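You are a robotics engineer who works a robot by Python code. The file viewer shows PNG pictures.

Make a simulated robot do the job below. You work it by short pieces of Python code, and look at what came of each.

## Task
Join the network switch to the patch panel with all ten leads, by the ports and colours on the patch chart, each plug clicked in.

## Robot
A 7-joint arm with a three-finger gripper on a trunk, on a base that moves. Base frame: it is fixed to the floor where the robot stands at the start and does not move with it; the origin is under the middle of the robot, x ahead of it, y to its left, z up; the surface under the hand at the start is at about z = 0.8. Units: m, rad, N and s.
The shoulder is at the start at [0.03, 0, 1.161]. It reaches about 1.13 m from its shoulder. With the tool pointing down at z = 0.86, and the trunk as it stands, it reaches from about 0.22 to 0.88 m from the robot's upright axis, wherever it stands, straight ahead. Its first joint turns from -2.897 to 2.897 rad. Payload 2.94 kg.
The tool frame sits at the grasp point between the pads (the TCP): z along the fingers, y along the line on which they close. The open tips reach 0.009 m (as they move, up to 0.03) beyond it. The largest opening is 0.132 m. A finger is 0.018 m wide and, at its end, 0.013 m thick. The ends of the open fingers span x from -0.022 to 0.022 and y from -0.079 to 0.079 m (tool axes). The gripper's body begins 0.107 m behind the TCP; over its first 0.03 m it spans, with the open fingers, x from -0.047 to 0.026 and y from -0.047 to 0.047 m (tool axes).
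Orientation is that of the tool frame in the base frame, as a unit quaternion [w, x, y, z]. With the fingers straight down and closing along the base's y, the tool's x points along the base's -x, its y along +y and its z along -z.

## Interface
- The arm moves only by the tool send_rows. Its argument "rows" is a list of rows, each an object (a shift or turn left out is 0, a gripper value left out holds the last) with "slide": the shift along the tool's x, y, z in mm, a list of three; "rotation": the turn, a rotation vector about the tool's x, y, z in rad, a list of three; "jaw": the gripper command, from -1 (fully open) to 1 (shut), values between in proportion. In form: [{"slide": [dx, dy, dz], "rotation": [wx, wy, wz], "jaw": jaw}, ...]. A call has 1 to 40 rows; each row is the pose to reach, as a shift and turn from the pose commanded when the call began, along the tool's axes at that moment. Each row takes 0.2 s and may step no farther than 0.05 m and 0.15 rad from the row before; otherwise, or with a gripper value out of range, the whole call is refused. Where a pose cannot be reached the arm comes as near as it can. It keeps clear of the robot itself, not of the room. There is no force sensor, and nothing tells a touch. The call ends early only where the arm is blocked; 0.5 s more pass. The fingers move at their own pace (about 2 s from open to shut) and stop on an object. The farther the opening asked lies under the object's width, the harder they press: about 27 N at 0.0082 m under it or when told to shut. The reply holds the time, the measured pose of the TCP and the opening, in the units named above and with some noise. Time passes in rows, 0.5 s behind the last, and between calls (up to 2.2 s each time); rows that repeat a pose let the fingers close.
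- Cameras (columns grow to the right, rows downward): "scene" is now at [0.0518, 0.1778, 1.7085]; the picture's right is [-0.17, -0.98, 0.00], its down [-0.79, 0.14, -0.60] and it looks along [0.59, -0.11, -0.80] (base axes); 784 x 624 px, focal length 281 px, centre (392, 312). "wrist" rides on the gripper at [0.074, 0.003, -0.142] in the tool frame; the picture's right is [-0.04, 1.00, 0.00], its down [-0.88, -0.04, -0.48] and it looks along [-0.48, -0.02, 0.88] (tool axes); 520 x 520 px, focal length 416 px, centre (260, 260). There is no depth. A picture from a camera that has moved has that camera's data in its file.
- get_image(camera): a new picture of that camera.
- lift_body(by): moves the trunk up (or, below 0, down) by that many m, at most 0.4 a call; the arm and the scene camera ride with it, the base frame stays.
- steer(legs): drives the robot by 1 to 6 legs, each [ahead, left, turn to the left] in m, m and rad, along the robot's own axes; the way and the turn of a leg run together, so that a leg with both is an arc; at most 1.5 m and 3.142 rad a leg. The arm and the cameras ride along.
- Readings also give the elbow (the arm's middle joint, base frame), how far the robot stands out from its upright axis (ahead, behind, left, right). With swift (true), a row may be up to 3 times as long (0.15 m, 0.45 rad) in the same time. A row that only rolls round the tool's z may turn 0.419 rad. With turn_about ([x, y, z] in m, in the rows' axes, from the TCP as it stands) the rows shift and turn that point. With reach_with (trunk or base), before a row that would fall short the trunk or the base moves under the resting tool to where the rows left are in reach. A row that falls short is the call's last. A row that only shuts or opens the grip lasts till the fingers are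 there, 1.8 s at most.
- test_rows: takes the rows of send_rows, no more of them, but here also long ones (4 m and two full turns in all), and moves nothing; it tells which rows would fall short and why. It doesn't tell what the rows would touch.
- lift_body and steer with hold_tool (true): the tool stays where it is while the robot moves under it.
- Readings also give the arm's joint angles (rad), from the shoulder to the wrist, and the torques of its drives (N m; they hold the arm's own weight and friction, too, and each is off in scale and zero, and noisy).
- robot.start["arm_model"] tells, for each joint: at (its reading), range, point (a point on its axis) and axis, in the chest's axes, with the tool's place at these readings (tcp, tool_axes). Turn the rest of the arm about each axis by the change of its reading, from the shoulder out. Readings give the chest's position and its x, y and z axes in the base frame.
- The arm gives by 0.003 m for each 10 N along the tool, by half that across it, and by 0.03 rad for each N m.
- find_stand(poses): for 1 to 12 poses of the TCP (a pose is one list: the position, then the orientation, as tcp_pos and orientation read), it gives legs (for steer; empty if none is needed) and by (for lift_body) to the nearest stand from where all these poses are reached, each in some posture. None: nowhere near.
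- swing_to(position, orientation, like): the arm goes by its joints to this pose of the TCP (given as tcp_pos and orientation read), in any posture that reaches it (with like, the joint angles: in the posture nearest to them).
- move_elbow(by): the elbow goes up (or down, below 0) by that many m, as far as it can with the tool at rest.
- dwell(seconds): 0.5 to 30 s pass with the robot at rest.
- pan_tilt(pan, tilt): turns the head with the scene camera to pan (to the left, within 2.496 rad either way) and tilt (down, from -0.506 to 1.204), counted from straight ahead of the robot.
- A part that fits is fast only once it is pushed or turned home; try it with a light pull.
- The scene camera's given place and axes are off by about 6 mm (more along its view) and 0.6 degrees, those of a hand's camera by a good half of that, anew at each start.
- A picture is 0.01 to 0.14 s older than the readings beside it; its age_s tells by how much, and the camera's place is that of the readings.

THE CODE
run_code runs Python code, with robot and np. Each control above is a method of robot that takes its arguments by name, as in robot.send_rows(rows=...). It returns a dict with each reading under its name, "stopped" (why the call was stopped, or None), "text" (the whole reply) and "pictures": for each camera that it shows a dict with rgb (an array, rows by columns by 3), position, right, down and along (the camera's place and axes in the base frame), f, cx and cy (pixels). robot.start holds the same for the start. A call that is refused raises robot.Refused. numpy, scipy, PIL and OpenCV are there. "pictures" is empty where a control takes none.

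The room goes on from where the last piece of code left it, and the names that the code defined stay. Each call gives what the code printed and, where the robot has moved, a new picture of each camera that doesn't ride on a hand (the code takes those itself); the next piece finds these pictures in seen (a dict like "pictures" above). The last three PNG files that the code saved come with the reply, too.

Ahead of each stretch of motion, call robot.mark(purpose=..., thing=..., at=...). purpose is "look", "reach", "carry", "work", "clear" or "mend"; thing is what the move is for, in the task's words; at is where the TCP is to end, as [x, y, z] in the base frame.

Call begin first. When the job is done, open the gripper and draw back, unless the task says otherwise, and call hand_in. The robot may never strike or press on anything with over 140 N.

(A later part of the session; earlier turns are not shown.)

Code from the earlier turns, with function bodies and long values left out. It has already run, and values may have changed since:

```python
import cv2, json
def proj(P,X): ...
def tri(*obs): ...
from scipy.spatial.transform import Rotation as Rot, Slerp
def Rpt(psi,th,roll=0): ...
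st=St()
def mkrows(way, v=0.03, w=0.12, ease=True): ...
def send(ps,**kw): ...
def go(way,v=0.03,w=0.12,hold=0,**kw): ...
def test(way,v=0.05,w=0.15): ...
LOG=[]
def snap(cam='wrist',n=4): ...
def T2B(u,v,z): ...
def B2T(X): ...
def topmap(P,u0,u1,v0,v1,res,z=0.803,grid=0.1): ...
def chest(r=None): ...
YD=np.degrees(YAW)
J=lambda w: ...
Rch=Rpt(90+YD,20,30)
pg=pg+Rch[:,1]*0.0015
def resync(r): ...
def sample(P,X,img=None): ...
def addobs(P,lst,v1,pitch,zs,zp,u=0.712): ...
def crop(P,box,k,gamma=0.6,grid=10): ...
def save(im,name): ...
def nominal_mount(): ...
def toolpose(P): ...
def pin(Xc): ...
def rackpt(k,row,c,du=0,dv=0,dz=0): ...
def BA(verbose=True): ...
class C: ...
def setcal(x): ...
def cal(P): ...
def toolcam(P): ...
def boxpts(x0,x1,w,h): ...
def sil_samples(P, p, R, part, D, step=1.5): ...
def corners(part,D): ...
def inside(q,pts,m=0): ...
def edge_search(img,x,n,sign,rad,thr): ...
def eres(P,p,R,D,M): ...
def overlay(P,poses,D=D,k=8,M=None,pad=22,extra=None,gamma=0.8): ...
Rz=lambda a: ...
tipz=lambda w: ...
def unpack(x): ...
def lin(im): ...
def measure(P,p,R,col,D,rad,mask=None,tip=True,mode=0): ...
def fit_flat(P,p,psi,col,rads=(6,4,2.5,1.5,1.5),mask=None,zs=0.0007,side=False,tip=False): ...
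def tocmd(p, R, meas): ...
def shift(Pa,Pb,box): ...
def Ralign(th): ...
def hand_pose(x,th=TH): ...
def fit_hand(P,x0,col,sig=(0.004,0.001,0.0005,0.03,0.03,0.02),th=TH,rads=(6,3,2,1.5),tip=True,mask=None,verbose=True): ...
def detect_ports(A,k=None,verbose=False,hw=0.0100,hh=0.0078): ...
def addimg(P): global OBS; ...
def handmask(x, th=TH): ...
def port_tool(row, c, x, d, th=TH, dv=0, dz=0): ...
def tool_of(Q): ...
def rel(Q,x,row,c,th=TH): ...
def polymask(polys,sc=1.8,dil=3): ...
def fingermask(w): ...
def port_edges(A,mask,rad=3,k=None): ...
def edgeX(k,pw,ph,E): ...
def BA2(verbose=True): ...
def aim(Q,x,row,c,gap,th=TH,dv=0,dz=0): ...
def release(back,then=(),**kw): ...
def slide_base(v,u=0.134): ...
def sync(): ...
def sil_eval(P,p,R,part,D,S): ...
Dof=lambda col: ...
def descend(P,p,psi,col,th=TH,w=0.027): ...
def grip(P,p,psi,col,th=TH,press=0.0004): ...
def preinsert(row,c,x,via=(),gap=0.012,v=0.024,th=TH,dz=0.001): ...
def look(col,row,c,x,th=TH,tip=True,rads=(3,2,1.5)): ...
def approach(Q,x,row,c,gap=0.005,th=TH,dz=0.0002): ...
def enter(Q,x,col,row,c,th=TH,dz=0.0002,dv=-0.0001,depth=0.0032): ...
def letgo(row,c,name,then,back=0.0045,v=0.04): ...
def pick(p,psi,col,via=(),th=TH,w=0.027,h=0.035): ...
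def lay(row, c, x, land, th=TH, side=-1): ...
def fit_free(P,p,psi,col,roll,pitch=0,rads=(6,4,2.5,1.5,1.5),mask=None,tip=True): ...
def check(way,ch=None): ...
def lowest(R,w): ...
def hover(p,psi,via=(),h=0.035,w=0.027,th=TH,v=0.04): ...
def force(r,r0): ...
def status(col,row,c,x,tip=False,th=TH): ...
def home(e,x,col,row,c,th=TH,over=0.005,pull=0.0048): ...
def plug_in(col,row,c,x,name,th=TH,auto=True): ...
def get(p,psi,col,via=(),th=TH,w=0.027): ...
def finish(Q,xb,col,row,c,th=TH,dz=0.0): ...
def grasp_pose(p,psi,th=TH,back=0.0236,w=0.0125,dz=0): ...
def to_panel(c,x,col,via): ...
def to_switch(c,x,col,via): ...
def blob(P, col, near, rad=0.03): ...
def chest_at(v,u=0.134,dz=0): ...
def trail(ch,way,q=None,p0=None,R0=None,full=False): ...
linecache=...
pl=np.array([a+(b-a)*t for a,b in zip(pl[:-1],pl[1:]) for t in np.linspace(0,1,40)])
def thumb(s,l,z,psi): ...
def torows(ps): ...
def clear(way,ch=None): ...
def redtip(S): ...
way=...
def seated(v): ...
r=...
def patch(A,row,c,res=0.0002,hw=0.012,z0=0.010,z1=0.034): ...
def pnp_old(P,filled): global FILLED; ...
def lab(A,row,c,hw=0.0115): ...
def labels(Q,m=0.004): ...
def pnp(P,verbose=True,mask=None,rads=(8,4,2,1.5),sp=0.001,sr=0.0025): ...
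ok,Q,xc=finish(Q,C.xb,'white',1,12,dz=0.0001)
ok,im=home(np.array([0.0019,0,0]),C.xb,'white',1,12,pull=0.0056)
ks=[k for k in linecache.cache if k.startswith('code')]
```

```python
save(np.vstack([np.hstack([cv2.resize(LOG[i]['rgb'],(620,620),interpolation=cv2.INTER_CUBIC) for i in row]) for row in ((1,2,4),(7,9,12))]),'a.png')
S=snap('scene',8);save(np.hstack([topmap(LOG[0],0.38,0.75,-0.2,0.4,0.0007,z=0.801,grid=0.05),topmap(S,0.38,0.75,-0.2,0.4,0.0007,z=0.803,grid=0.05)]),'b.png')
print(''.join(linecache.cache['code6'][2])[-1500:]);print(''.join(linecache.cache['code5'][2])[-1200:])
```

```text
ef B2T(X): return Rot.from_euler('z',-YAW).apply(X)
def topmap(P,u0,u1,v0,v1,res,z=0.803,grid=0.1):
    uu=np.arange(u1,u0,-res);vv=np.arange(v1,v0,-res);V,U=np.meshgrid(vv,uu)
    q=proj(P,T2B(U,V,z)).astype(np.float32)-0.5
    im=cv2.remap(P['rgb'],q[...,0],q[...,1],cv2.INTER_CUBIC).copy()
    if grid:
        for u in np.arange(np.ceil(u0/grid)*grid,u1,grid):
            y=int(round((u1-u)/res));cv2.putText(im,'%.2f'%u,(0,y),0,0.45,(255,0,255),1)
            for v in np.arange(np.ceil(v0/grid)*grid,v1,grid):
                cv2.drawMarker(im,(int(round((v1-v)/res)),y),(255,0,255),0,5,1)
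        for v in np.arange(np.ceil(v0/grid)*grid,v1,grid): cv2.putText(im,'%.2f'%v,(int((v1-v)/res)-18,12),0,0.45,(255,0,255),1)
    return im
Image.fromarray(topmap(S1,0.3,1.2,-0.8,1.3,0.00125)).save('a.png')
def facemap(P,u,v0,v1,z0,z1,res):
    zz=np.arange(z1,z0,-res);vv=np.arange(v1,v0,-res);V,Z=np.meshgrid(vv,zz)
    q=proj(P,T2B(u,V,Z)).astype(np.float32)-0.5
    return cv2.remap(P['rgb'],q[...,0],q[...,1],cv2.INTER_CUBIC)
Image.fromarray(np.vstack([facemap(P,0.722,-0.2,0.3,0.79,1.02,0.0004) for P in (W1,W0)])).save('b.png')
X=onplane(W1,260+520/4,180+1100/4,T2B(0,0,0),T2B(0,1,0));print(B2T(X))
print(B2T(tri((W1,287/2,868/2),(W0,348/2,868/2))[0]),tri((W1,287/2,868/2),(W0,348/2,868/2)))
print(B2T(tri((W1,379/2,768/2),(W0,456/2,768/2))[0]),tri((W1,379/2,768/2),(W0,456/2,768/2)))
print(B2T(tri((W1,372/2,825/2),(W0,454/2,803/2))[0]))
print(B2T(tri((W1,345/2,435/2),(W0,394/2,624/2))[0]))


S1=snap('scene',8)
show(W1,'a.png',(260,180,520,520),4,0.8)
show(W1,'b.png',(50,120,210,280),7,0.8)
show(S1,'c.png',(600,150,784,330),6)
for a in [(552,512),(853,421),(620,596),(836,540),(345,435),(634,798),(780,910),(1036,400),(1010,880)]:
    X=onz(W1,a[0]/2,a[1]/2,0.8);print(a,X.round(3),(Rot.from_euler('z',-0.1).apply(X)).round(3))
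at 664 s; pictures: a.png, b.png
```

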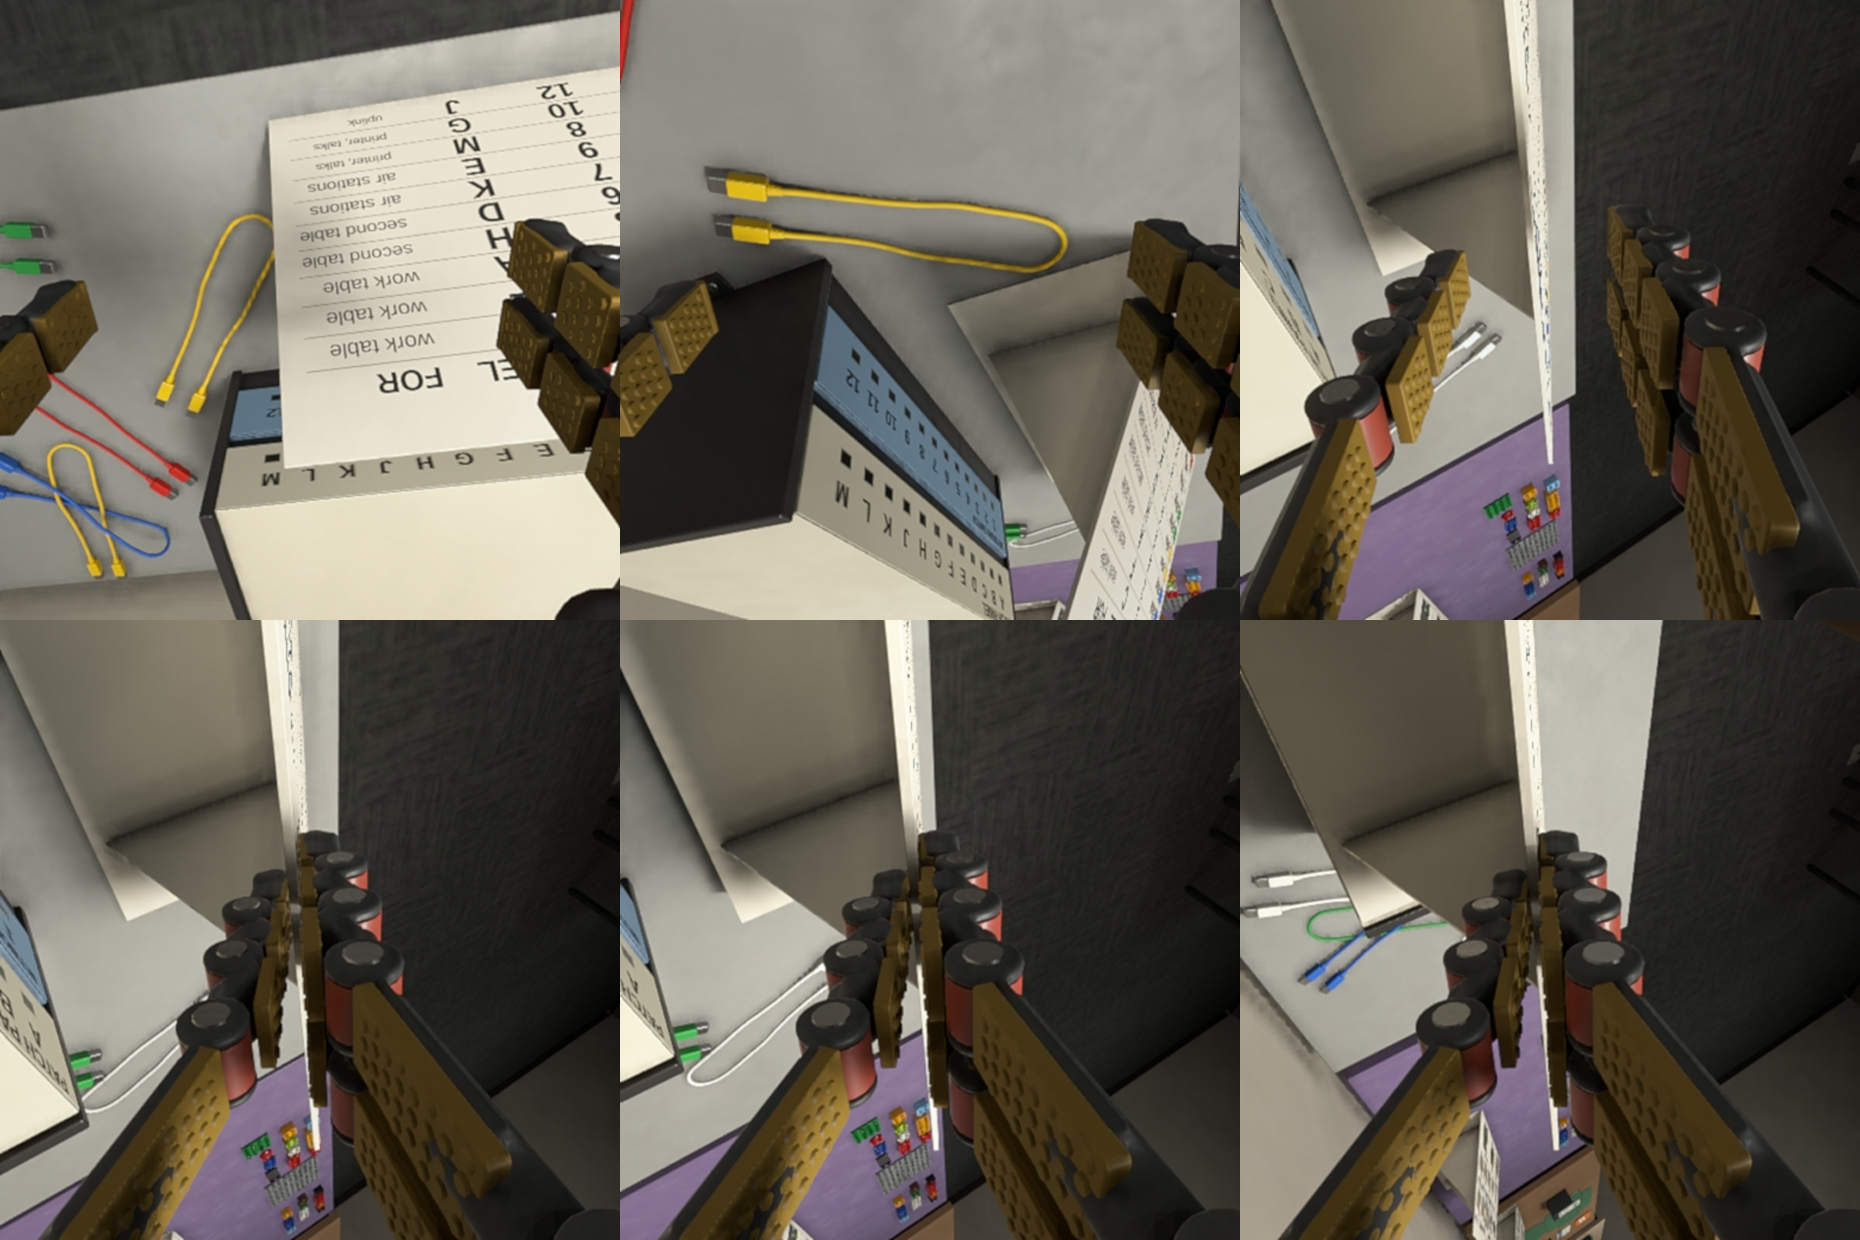

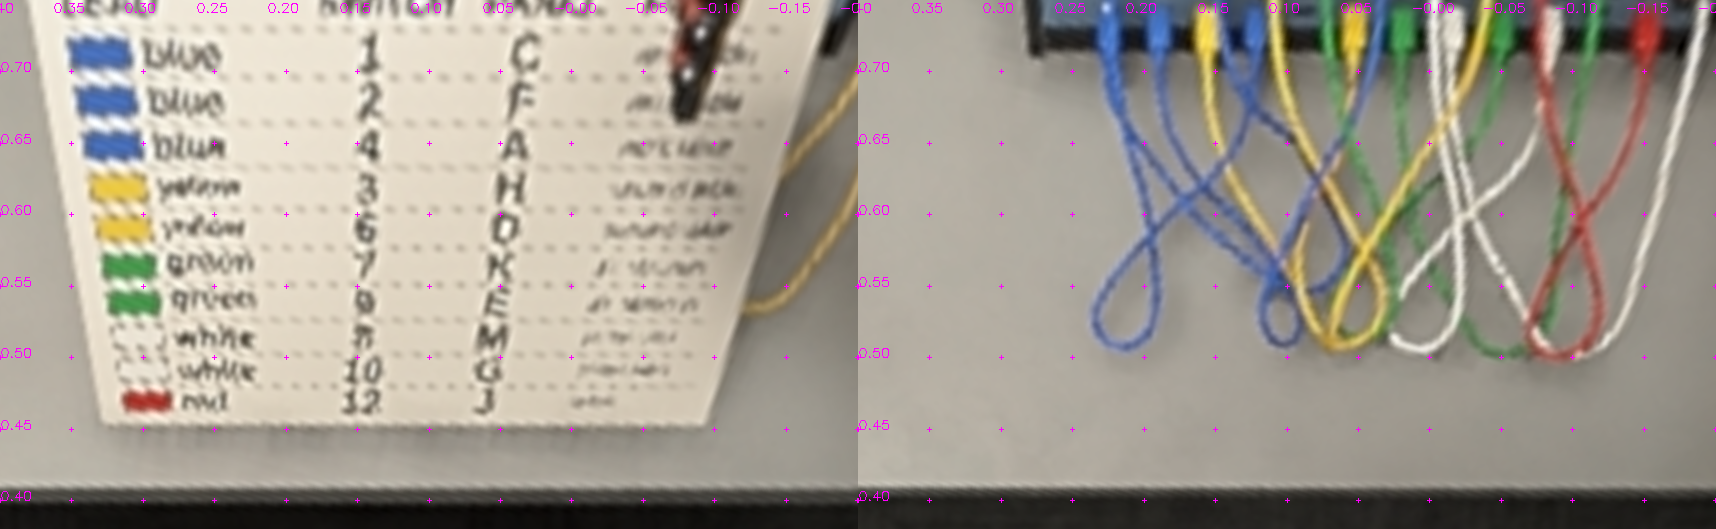

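```python
print(B2T(pl),B2T(pg),[(i,B2T(LOG[i]['r']['tcp_pos']).round(4).tolist()) for i in (6,7,8,9,11,12,14)])
for name,X in dict(tl=T2B(0.865,0.258,1.266),tr=T2B(0.865,-0.164,1.266),bl=T2B(0.712,0.258,1.0),br=T2B(0.712,-0.164,1.0)).items(): print(name,proj(S,X).round(1))
r=letgo(1,12,'white plug in panel port M',[(T2B(0.648,-0.122,1.03),None,None),(T2B(0.625,-0.10,1.08),Rpt(YD+10,12),J(0.035))],back=0.0036)
robot.mark(purpose='reach',thing='patch chart',at=pl.tolist())
r=robot.lift_body(by=0.215);resync(r)
way=[(T2B(0.66,-0.045,1.335),Rpt(45,15,8),J(0.045)),(T2B(0.79,0.015,1.345),Rpt(82,18,21),J(0.05)),(pl-Rch[:,2]*0.055,Rch,J(0.05),0.022)]
test(way+[(pl,Rch)]);clear(way+[(pl,Rch)])
```

```text
Traceback (most recent call last):
  File "code201", line 1, in <module>
    print(B2T(pl),B2T(pg),[(i,B2T(LOG[i]['r']['tcp_pos']).round(4).tolist()) for i in (6,7,8,9,11,12,14)])
          ~~~^^^^
  File "code6", line 6, in B2T
    def B2T(X): return Rot.from_euler('z',-YAW).apply(X)
                       ~~~~~~~~~~~~~~~~~~~~~~~~~~~~~~^^^
ValueError: Expected input of shape (3,) or (P, 3), got (280, 2).
at 664 s; pictures: none, as the robot has not moved
```

```python
pl=T2B(0.866,0.047,1.2632)
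print(B2T(pg),[(i,B2T(LOG[i]['r']['tcp_pos']).round(4).tolist()) for i in (6,7,8,9,11,12,14)],np.allclose(Rch,Rpt(90+YD,20,30)))
for name,X in dict(tl=T2B(0.865,0.258,1.266),tr=T2B(0.865,-0.164,1.266),bl=T2B(0.712,0.258,1.0),br=T2B(0.712,-0.164,1.0)).items(): print(name,proj(S,X).round(1))
r=letgo(1,12,'white plug in panel port M',[(T2B(0.648,-0.122,1.03),None,None),(T2B(0.625,-0.10,1.08),Rpt(YD+10,12),J(0.035))],back=0.0036)
robot.mark(purpose='reach',thing='patch chart',at=pl.tolist())
r=robot.lift_body(by=0.215);resync(r)
way=[(T2B(0.66,-0.045,1.335),Rpt(45,15,8),J(0.045)),(T2B(0.79,0.015,1.345),Rpt(82,18,21),J(0.05)),(pl-Rch[:,2]*0.055,Rch,J(0.05),0.022)]
test(way+[(pl,Rch)]);clear(way+[(pl,Rch)])
```

```text
[0.60429236 0.11768404 1.0661724 ] [(6, [0.6052, 0.1154, 1.0651]), (7, [0.6047, 0.1177, 1.067]), (8, [0.6039, 0.1163, 1.0712]), (9, [0.5977, 0.116, 1.1083]), (11, [0.8634, 0.0441, 1.2755]), (12, [0.8649, 0.0452, 1.2646]), (14, [0.8629, 0.0459, 1.263])] True
tl [312.3 225.9]
tr [459.7 200.9]
bl [337.6 328.4]
br [463.4 298.9]
t 665.0 tcp [0.6873, -0.058, 0.9676] err mm [-2.3 -0.9 -3.9] rot [-0.    -0.007  0.006] grip 0.02 stop None
t 667.4 tcp [0.6306, -0.0368, 1.0781] err mm [-1.3  0.3 -1.9] rot [ 0.003 -0.001  0.006] grip 0.0345 stop None
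tcp T [ 0.6231 -0.0997  1.2935] base [0.125, 0.0718, -0.009] chest [0.1304, 0.075, 1.3896] [0.531, 0.294, 0.274, 0.271] stop None
would fall short: row 14 (row 14: joint 6 at its end (1 is at the shoulder); short by 0.01 m and 0.017 rad; another posture of the arm reaches the last pose; with reach_with the robot looks for a place from which the rows are in reach)
[ 0.64 -0.07  1.32] [ 0.27 -0.04  0.46  1.82  0.31  0.83 -1.03] 0.0 elbow [0.27 0.01 1.8 ] clear 0.287
[ 0.67 -0.04  1.34] [ 0.24  0.05  0.43  1.7   0.36  1.01 -1.26] 0.0 elbow [0.31 0.01 1.79] clear 0.268
[ 0.73 -0.01  1.34] [ 0.17  0.28  0.35  1.46  0.35  1.24 -1.4 ] 0.0 elbow [ 0.38 -0.01  1.76] clear 0.218
[0.78 0.01 1.34] [ 0.11  0.54  0.26  1.19  0.33  1.5  -1.53] 0.0 elbow [ 0.46 -0.01  1.71] clear 0.184
[0.81 0.02 1.34] [ 0.09  0.66  0.21  1.06  0.32  1.6  -1.55] 0.0 elbow [ 0.49 -0.01  1.68] clear 0.168
[0.83 0.02 1.33] [ 0.07  0.77  0.17  0.94  0.31  1.69 -1.56] 0.0 elbow [ 0.52 -0.01  1.65] clear 0.157
[0.85 0.02 1.32] [ 0.06  0.9   0.11  0.81  0.31  1.78 -1.56] 0.0 elbow [ 0.54 -0.01  1.61] clear 0.149
[0.87 0.02 1.32] [ 0.05  1.05  0.04  0.65  0.31  1.9  -1.55] 0.0 elbow [ 0.57 -0.01  1.57] clear 0.146
[0.89 0.03 1.31] [ 0.04  1.28 -0.18  0.55  0.31  2.01 -1.55] 0.0029 elbow [ 0.59 -0.    1.52] clear 0.147
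[0.87 0.05 1.26] [ 0.02  1.19 -0.11  0.74  0.3   1.87 -1.59] 0.0 elbow [0.58 0.01 1.54] clear 0.098
at 670 s; pictures: scene
```

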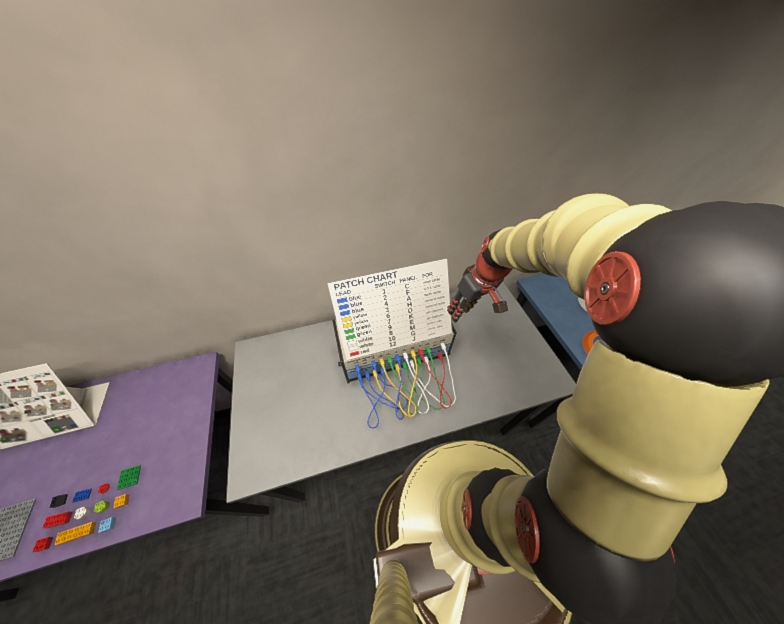

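```python
E0=T2B(0.865,0,1.2662)
def edgeclear(way):
    m=1
    for p,R,j in mkrows(way,0.004,0.03):
        w=(1-j)/2*0.132;z=tipz(w)
        pts=np.array([[x,s*(w/2+t),z-d] for s,xs in((1,(-0.022,0.022)),(-1,(-0.009,0.009))) for x in xs for t in(0,0.013) for d in(0,0.01,0.02,0.03)])
        X=B2T(p+pts@R.T)-B2T(E0);a=X[:,0]*0.5+X[:,2]*0.866;n=X[:,0]*0.866-X[:,2]*0.5
        m=min(m,np.hypot(np.maximum(a,0),n).min())
    return m
for th_ in (20,):
  for dz in (0,0.05):
    ch=chest();ch=(ch[0]+[0,0,dz],ch[1])
    way=[(T2B(0.66,-0.045,1.335),Rpt(45,15,8),J(0.04)),(T2B(0.79,0.015,1.345),Rpt(82,18,18),J(0.036)),(T2B(0.868,0.03,1.325),Rpt(90+YD,20,24),J(0.036),0.02),(pl-Rch[:,2]*0.042,Rch,J(0.036),0.012)]
    q,em,pts=trail(ch,way+[(pl,Rch,None)]);print(dz,q.round(2),em,edgeclear(way))
test(way+[(pl,Rch)])
```

```text
0 [ 0.02  1.19 -0.11  0.74  0.3   1.87 -1.59] 0.0023086329607037975 0.01579040072637399
0.05 [ 0.02  1.15  0.08  0.64  0.29  1.81 -1.61] 4.6315653059552995e-06 0.01579040072637399
would fall short: row 15 (row 15: joint 6 at its end (1 is at the shoulder); short by 0.005 m and 0.017 rad; another posture of the arm reaches the last pose; with reach_with the robot looks for a place from which the rows are in reach)
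at 670 s; pictures: scene
```

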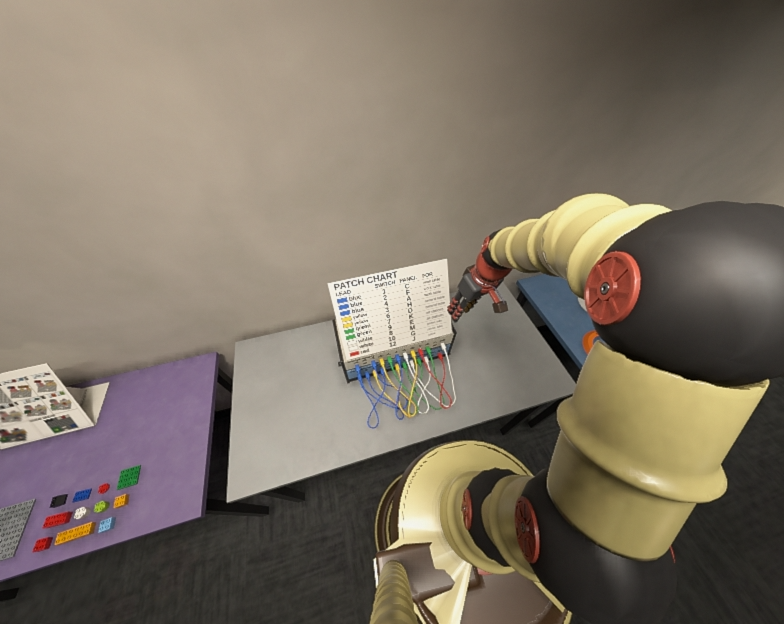

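```python
way=[(T2B(0.66,-0.045,1.335),Rpt(45,15,8),J(0.04)),(T2B(0.79,0.015,1.345),Rpt(82,18,17),J(0.036)),(T2B(0.866,0.03,1.323),Rpt(90+YD,20,22),J(0.036),0.02),(pl-Rch[:,2]*0.040+T2B(-0.001,0,0),Rpt(90+YD,20,26),J(0.036),0.012)]
w2=[(pl-Rch[:,2]*0.018,Rch,J(0.032),0.008),(pl,Rch,J(0.03),0.008)]
print(edgeclear(way))
t=robot.test_rows(rows=torows(mkrows(way+w2,0.035,0.13)))['text'];print(t)
if 'every row is in reach' in t:
    r=go(way,v=0.035,w=0.13);W=snap();print(r['joint angles'],r['joint torques'])
    save(np.hstack([cv2.resize(p['rgb'],(640,640)) for p in(W,LOG[4],LOG[14])]),'a.png')
    print(proj(cal(W),T2B(0.865,np.array([0.0,0.047,0.15,0.258]),1.2662))*640/520)
```

```text
0.014003927816588031
every row is in reach
t 674.1 tcp [0.8802, 0.1218, 1.2961] err mm [4.1 0.4 0.3] rot [ 0.003 -0.003  0.001] grip 0.0361 stop None
[0.033, 1.077, 0.045, 0.607, 0.3, 1.881, -1.611] [-0.08, -37.21, -24.45, -13.04, 0.66, 1.32, -0.03]
[[324.29452869 149.12952959]
 [328.82238822 266.79771382]
 [334.52708495 415.04906794]
 [337.7701248  499.32787756]]
at 674 s; pictures: scene, a.png
```

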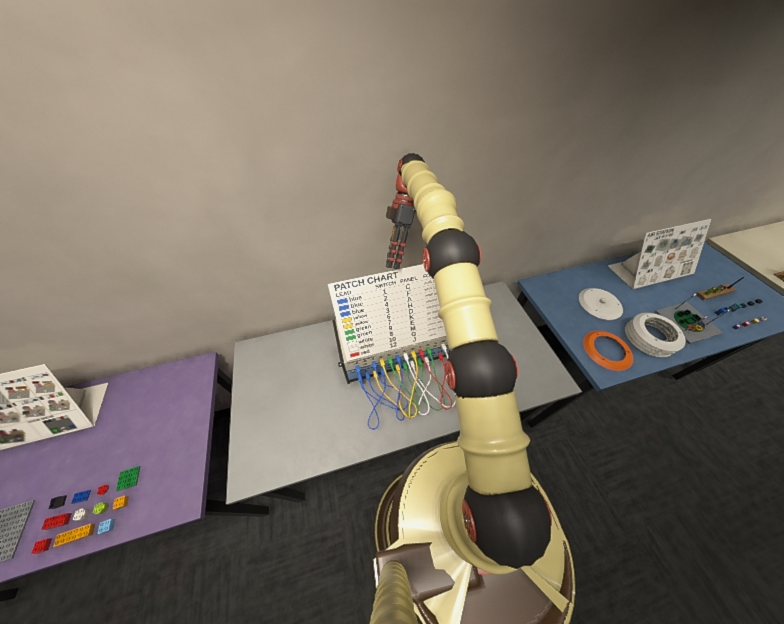

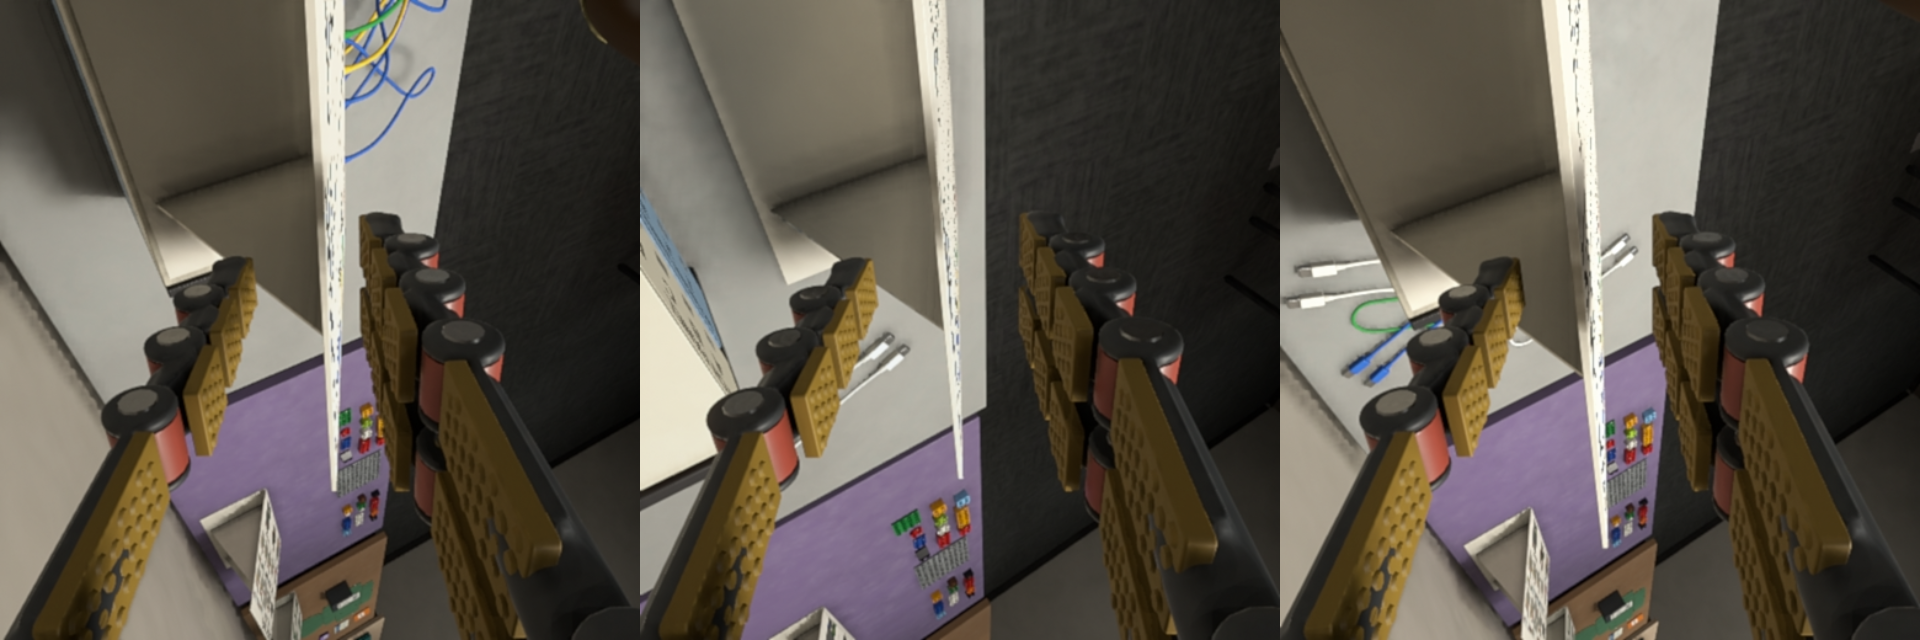

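```python
r=go(w2);W=snap();print(r['joint torques'])
save(np.hstack([cv2.resize(p['rgb'],(640,640)) for p in(W,LOG[5],LOG[14])]),'a.png')
```

```text
t 676.2 tcp [0.8574, 0.1333, 1.264] err mm [0.4 0.1 0.8] rot [-0.002 -0.002  0.002] grip 0.0348 stop None
[-0.76, -37.71, -25.33, -13.09, 0.62, 1.32, 0.17]
at 676 s; pictures: scene, a.png
```

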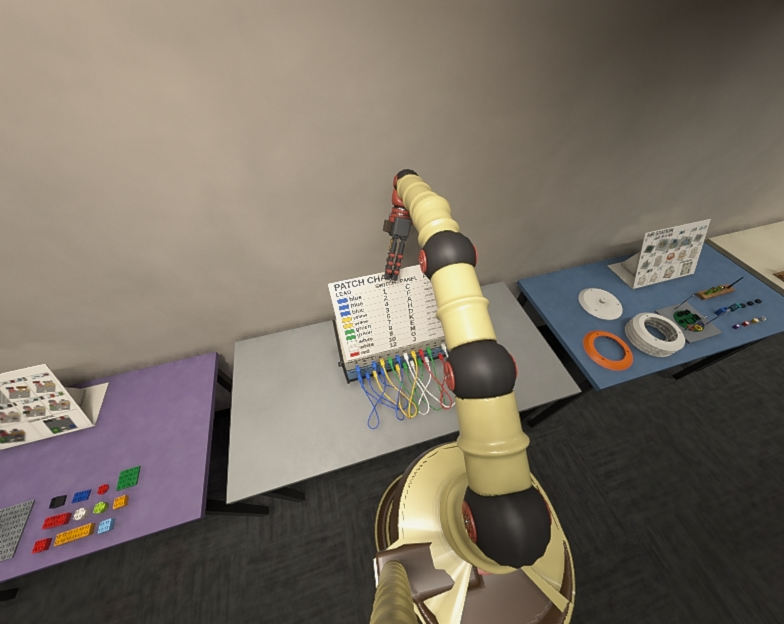

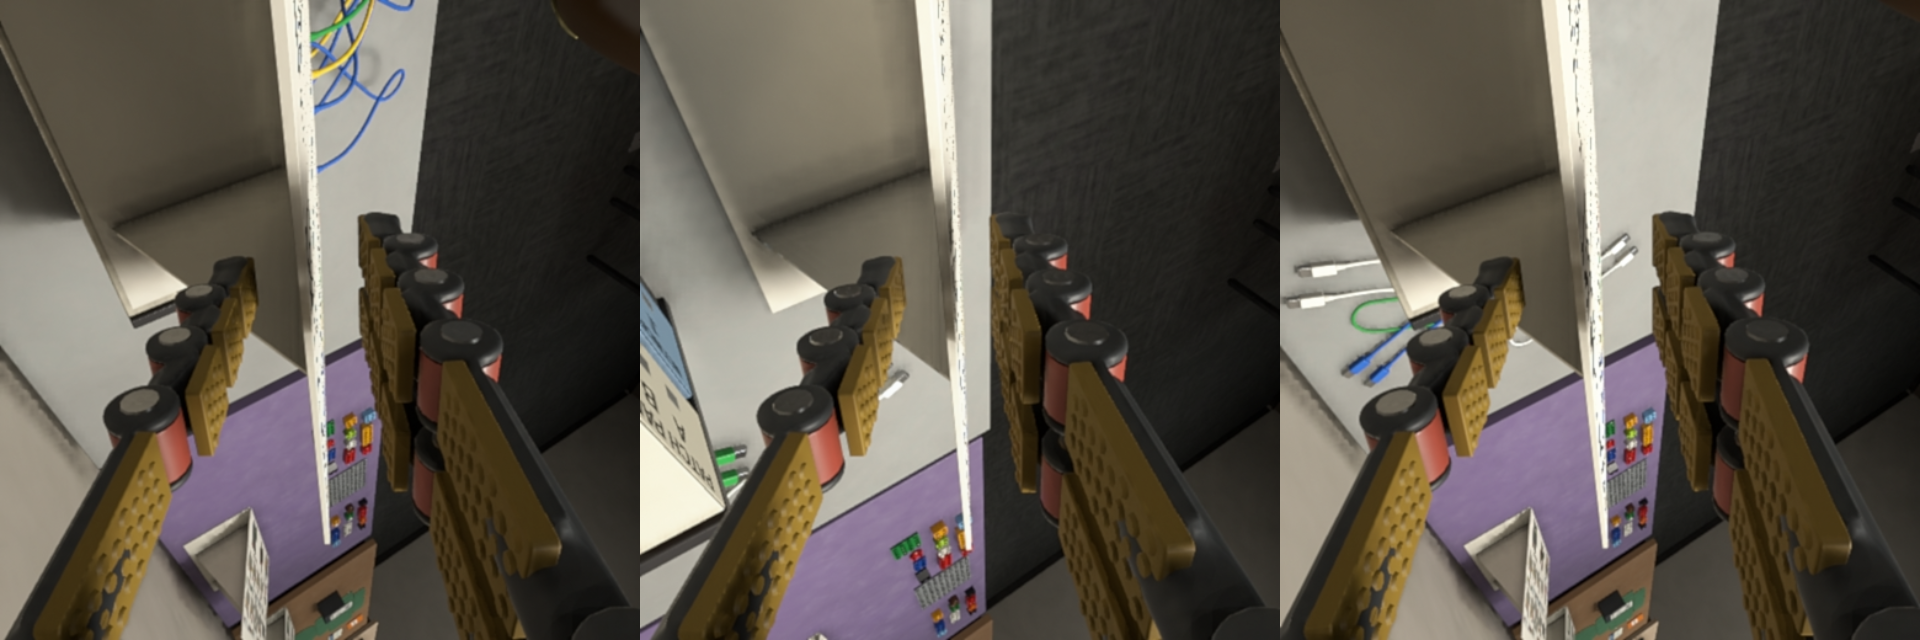

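```python
r=go([(pl,Rch,J(0.012))],hold=0)
r=send([(pl,Rch,1.0)]*3);Wg=snap();r0=Wg['r'];print(r['joint torques'])
robot.mark(purpose='carry',thing='patch chart',at=(pg+T2B(-0.028,0,0)).tolist())
r=go([(pl+[0,0,0.006],Rch,1.0,0.003),(pl+T2B(-0.012,0,0.028),Rch,1.0,0.008)])
Wl=snap();print(r['joint torques'],force(Wl['r'],r0))
save(np.hstack([cv2.resize(p['rgb'],(780,780)) for p in(Wg,Wl)]),'a.png')
```

```text
t 677.5 tcp [0.8563, 0.1319, 1.2649] err mm [-0.7 -1.3  1.7] rot [-0.004  0.004  0.005] grip 0.012 stop None
t 678.8 tcp [0.8561, 0.1329, 1.2627] err mm [-0.9 -0.3 -0.5] rot [-0.006  0.002  0.004] grip 0.0031 stop None
[0.57, -38.12, -24.7, -13.41, 0.57, 1.53, 0.0]
t 680.5 tcp [0.846, 0.1322, 1.2926] err mm [1.  0.2 1.4] rot [-0.007 -0.003  0.002] grip 0.0031 stop None
[-0.32, -37.81, -25.01, -14.18, 0.75, 1.9, 0.04] [-0.68045619  0.66697407  0.79699148]
at 680 s; pictures: scene, a.png
```

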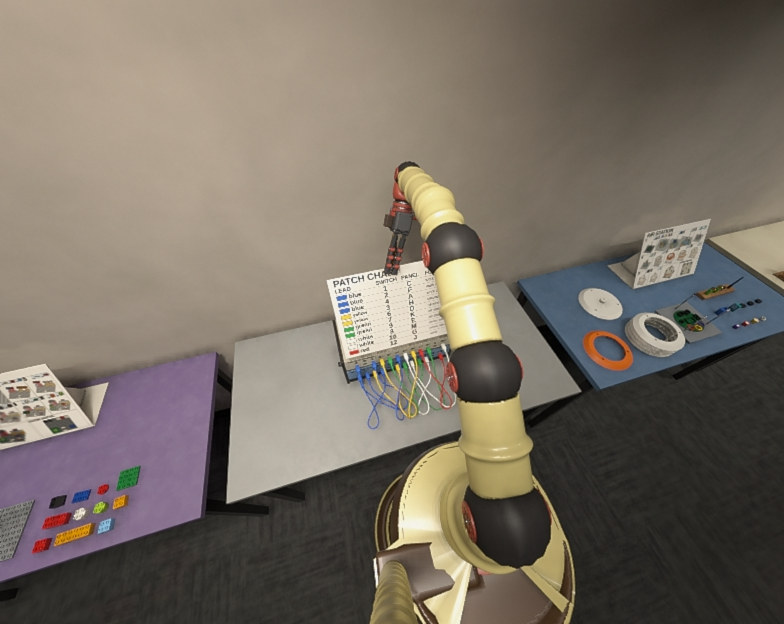

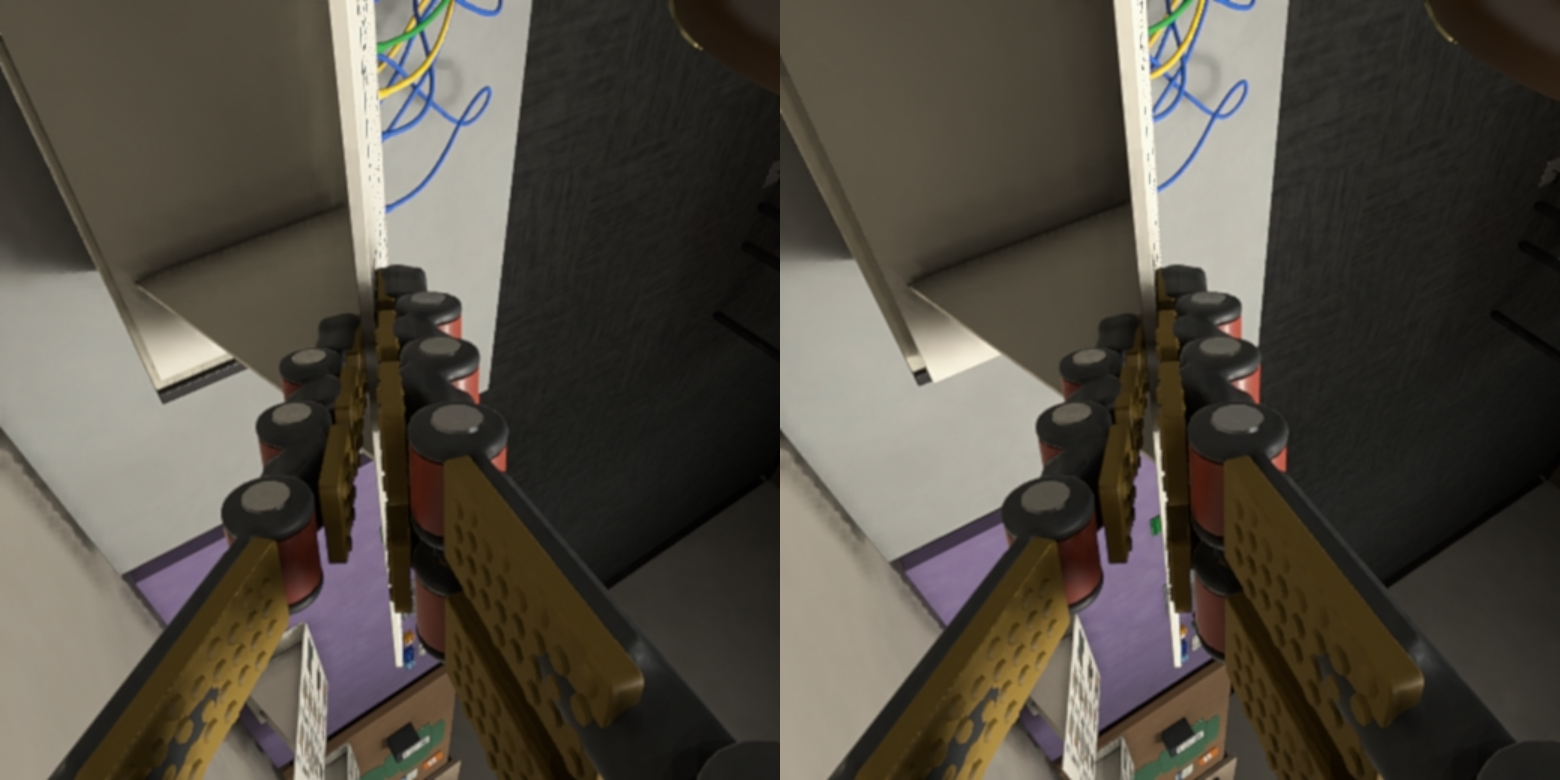

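```python
way=[(T2B(0.82,0.055,1.298),Rch,None,0.014),(T2B(0.63,0.11,1.298),Rch,None,0.024),(T2B(0.585,0.1177,1.295),Rch,None,0.012)]
t=robot.test_rows(rows=torows(mkrows(way,0.02,0.13)))['text'];print(t)
if 'every row is in reach' in t:
    r=go(way,v=0.02);sync();W=snap();S=snap('scene')
    save(cv2.resize(W['rgb'],(900,900),interpolation=cv2.INTER_CUBIC),'a.png');print(r['joint angles'],B2T(r['elbow']))
```

```text
every row is in reach
t 684.0 tcp [0.5692, 0.1765, 1.2936] err mm [-1.1  1.  -1.4] rot [-0.003 -0.     0.003] grip 0.0031 stop None
[-0.047, 0.18, 0.473, 1.655, 0.321, 1.379, -1.689] [0.37063641 0.04492253 1.7632    ]
at 684 s; pictures: scene, a.png
```

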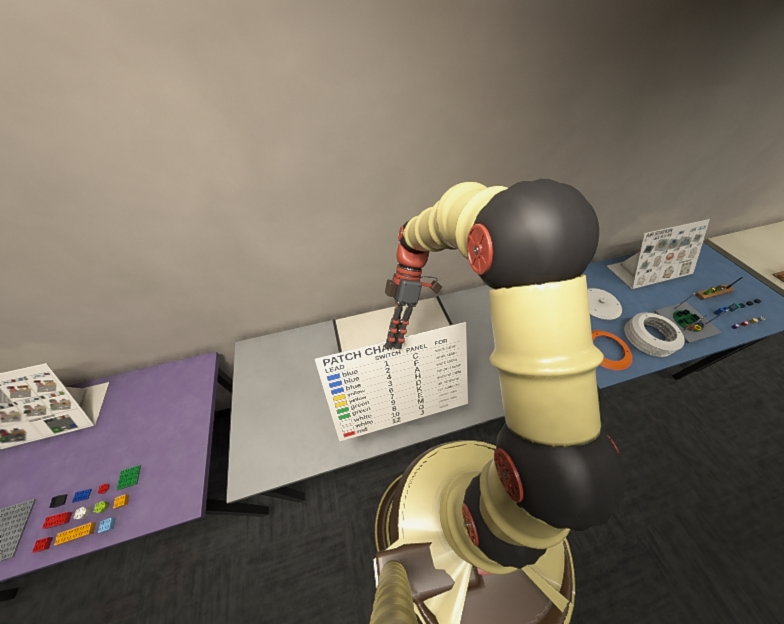

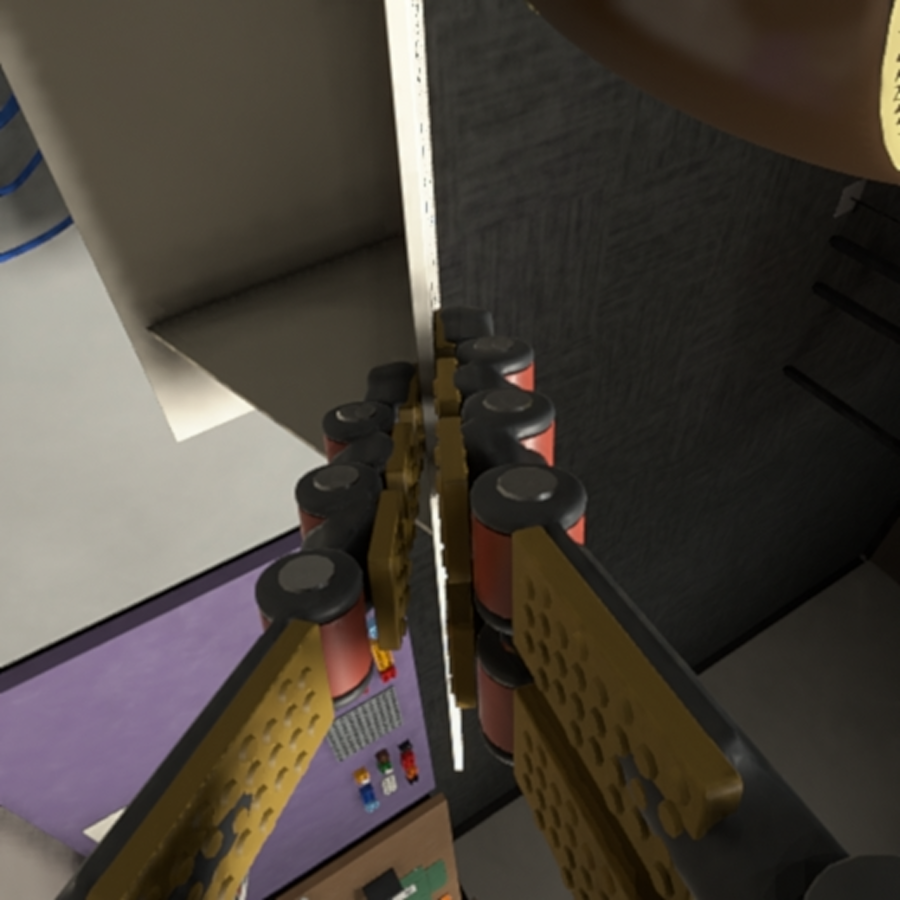

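```python
r=slide_base(0.06,u=0.134-0.162)
if B2T(st.p)[0]<0.43 and not r['stopped']:
    r=robot.lift_body(by=-0.2);resync(r)
W=snap();S=snap('scene',8)
save(np.hstack([cv2.resize(W['rgb'],(850,850),interpolation=cv2.INTER_CUBIC),cv2.resize(S['rgb'][230:480,270:520],(850,850),interpolation=cv2.INTER_CUBIC)]),'a.png');print(Rot.from_matrix(st.R@Rch.T).as_rotvec())
```

```text
tcp T [0.4254 0.1163 1.2917] base [-0.0346, 0.0597, -0.01] chest [-0.0286, 0.061, 1.3901] [0.644, 0.285, 0.277, 0.27] stop None
tcp T [0.4214 0.1172 1.0937] base [-0.0341, 0.0598, -0.01] chest [-0.0311, 0.0597, 1.1912] [0.638, 0.285, 0.276, 0.27] stop None
[-0.00272073 -0.00438318  0.00040156]
at 689 s; pictures: scene, a.png
```

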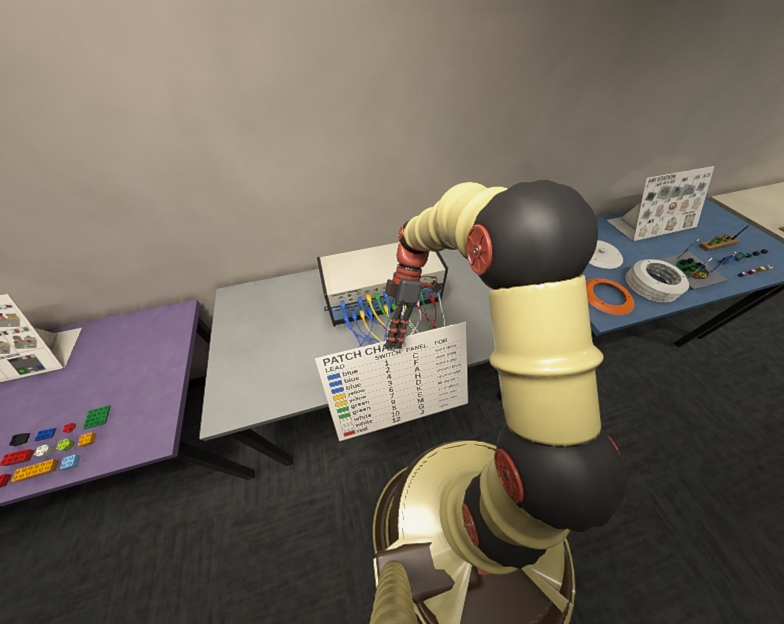

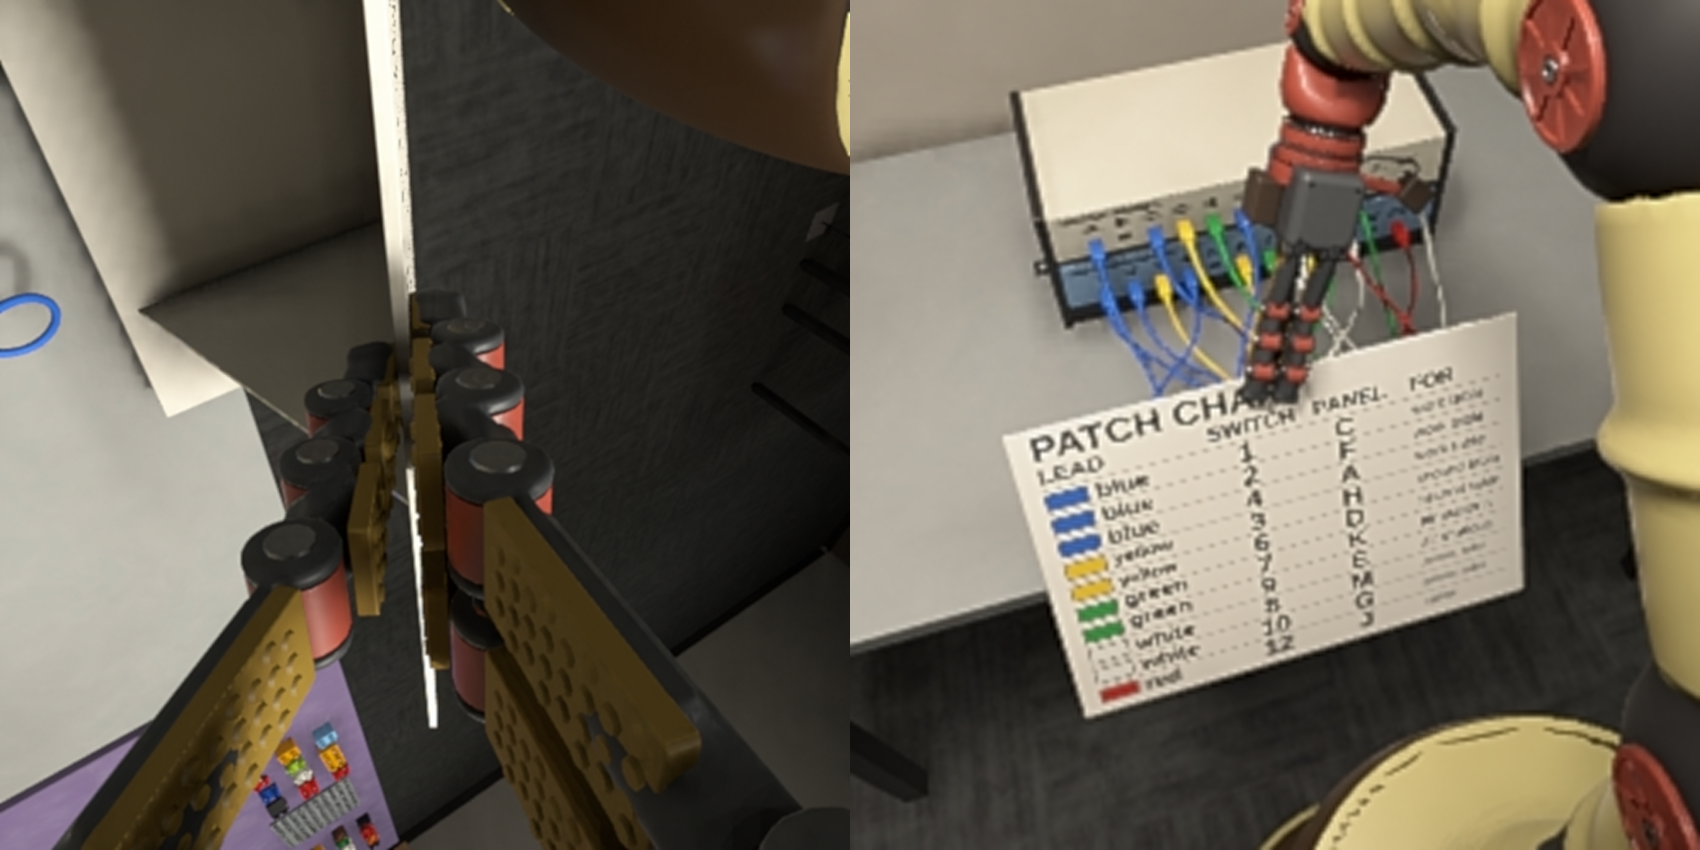

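```python
k=520/850
print('blue tip',tri((cal(W),60*k,315*k),(cal(Wg),490/1.5,93/1.5)));print(B2T(tri((cal(W),60*k,315*k),(cal(Wg),490/1.5,93/1.5))[0]))
sc=[P for P in LOG if P['cam']=='scene'];print([(P['id'],B2T(P['position']).round(2).tolist()) for P in sc[-5:]])
Wa=[P for P in LOG if P['cam']=='wrist' and P['id']<Wg['id']][-2]
save(np.hstack([crop(p,(60,160,180,280),6,0.8,0) for p in(LOG[5],Wg,W)]),'a.png')
save(np.hstack([crop(p,(255,0,375,120),7,0.8,0) for p in(Wa,Wg)]),'b.png')
```

```text
blue tip (array([0.4705, 0.2616, 0.8462]), [0.0051, 0.0051])
[0.49426588 0.21332147 0.8462    ]
[(345, [0.2, 0.23, 1.72]), (357, [0.2, 0.23, 1.72]), (366, [0.21, 0.23, 1.72]), (372, [0.21, 0.23, 1.94]), (374, [0.04, 0.23, 1.74])]
at 689 s; pictures: b.png
```

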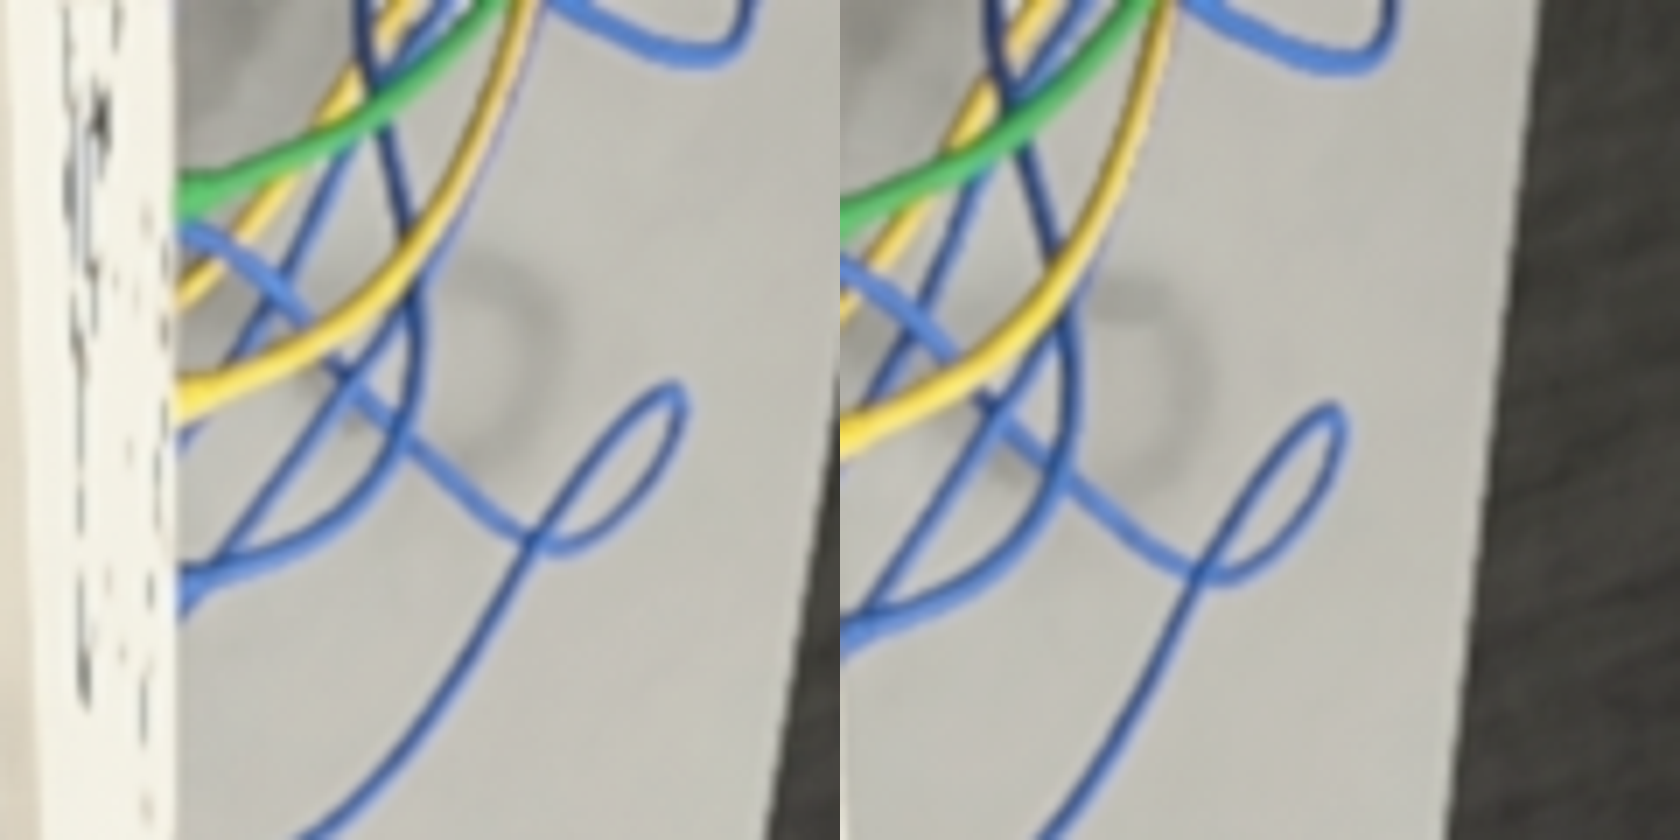

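```python
print([(P['id'],B2T(P['position']).round(2).tolist()) for P in sc if 160<P['id']<200])
a_=[P for P in sc if B2T(P['position'])[1]>0.5][-1];b_=LOG[177]
save(np.vstack([topmap(P_,0.46,0.66,-0.05,0.30,0.0004,z=0.802,grid=0.05) for P_ in(a_,b_)]),'a.png')
save(np.hstack([crop(p,(60,160,180,280),5,0.8,0) for p in(LOG[5],Wg,W)]),'c.png')
```

```text
[(163, [0.21, -0.13, 1.72]), (164, [0.2, 0.24, 1.72]), (169, [0.2, 0.23, 1.72]), (177, [0.21, 0.23, 1.72]), (179, [0.21, 0.57, 1.72]), (182, [0.2, 0.57, 1.72]), (183, [0.2, 0.23, 1.72]), (196, [0.21, 0.23, 1.72])]
at 689 s; pictures: a.png, c.png
```

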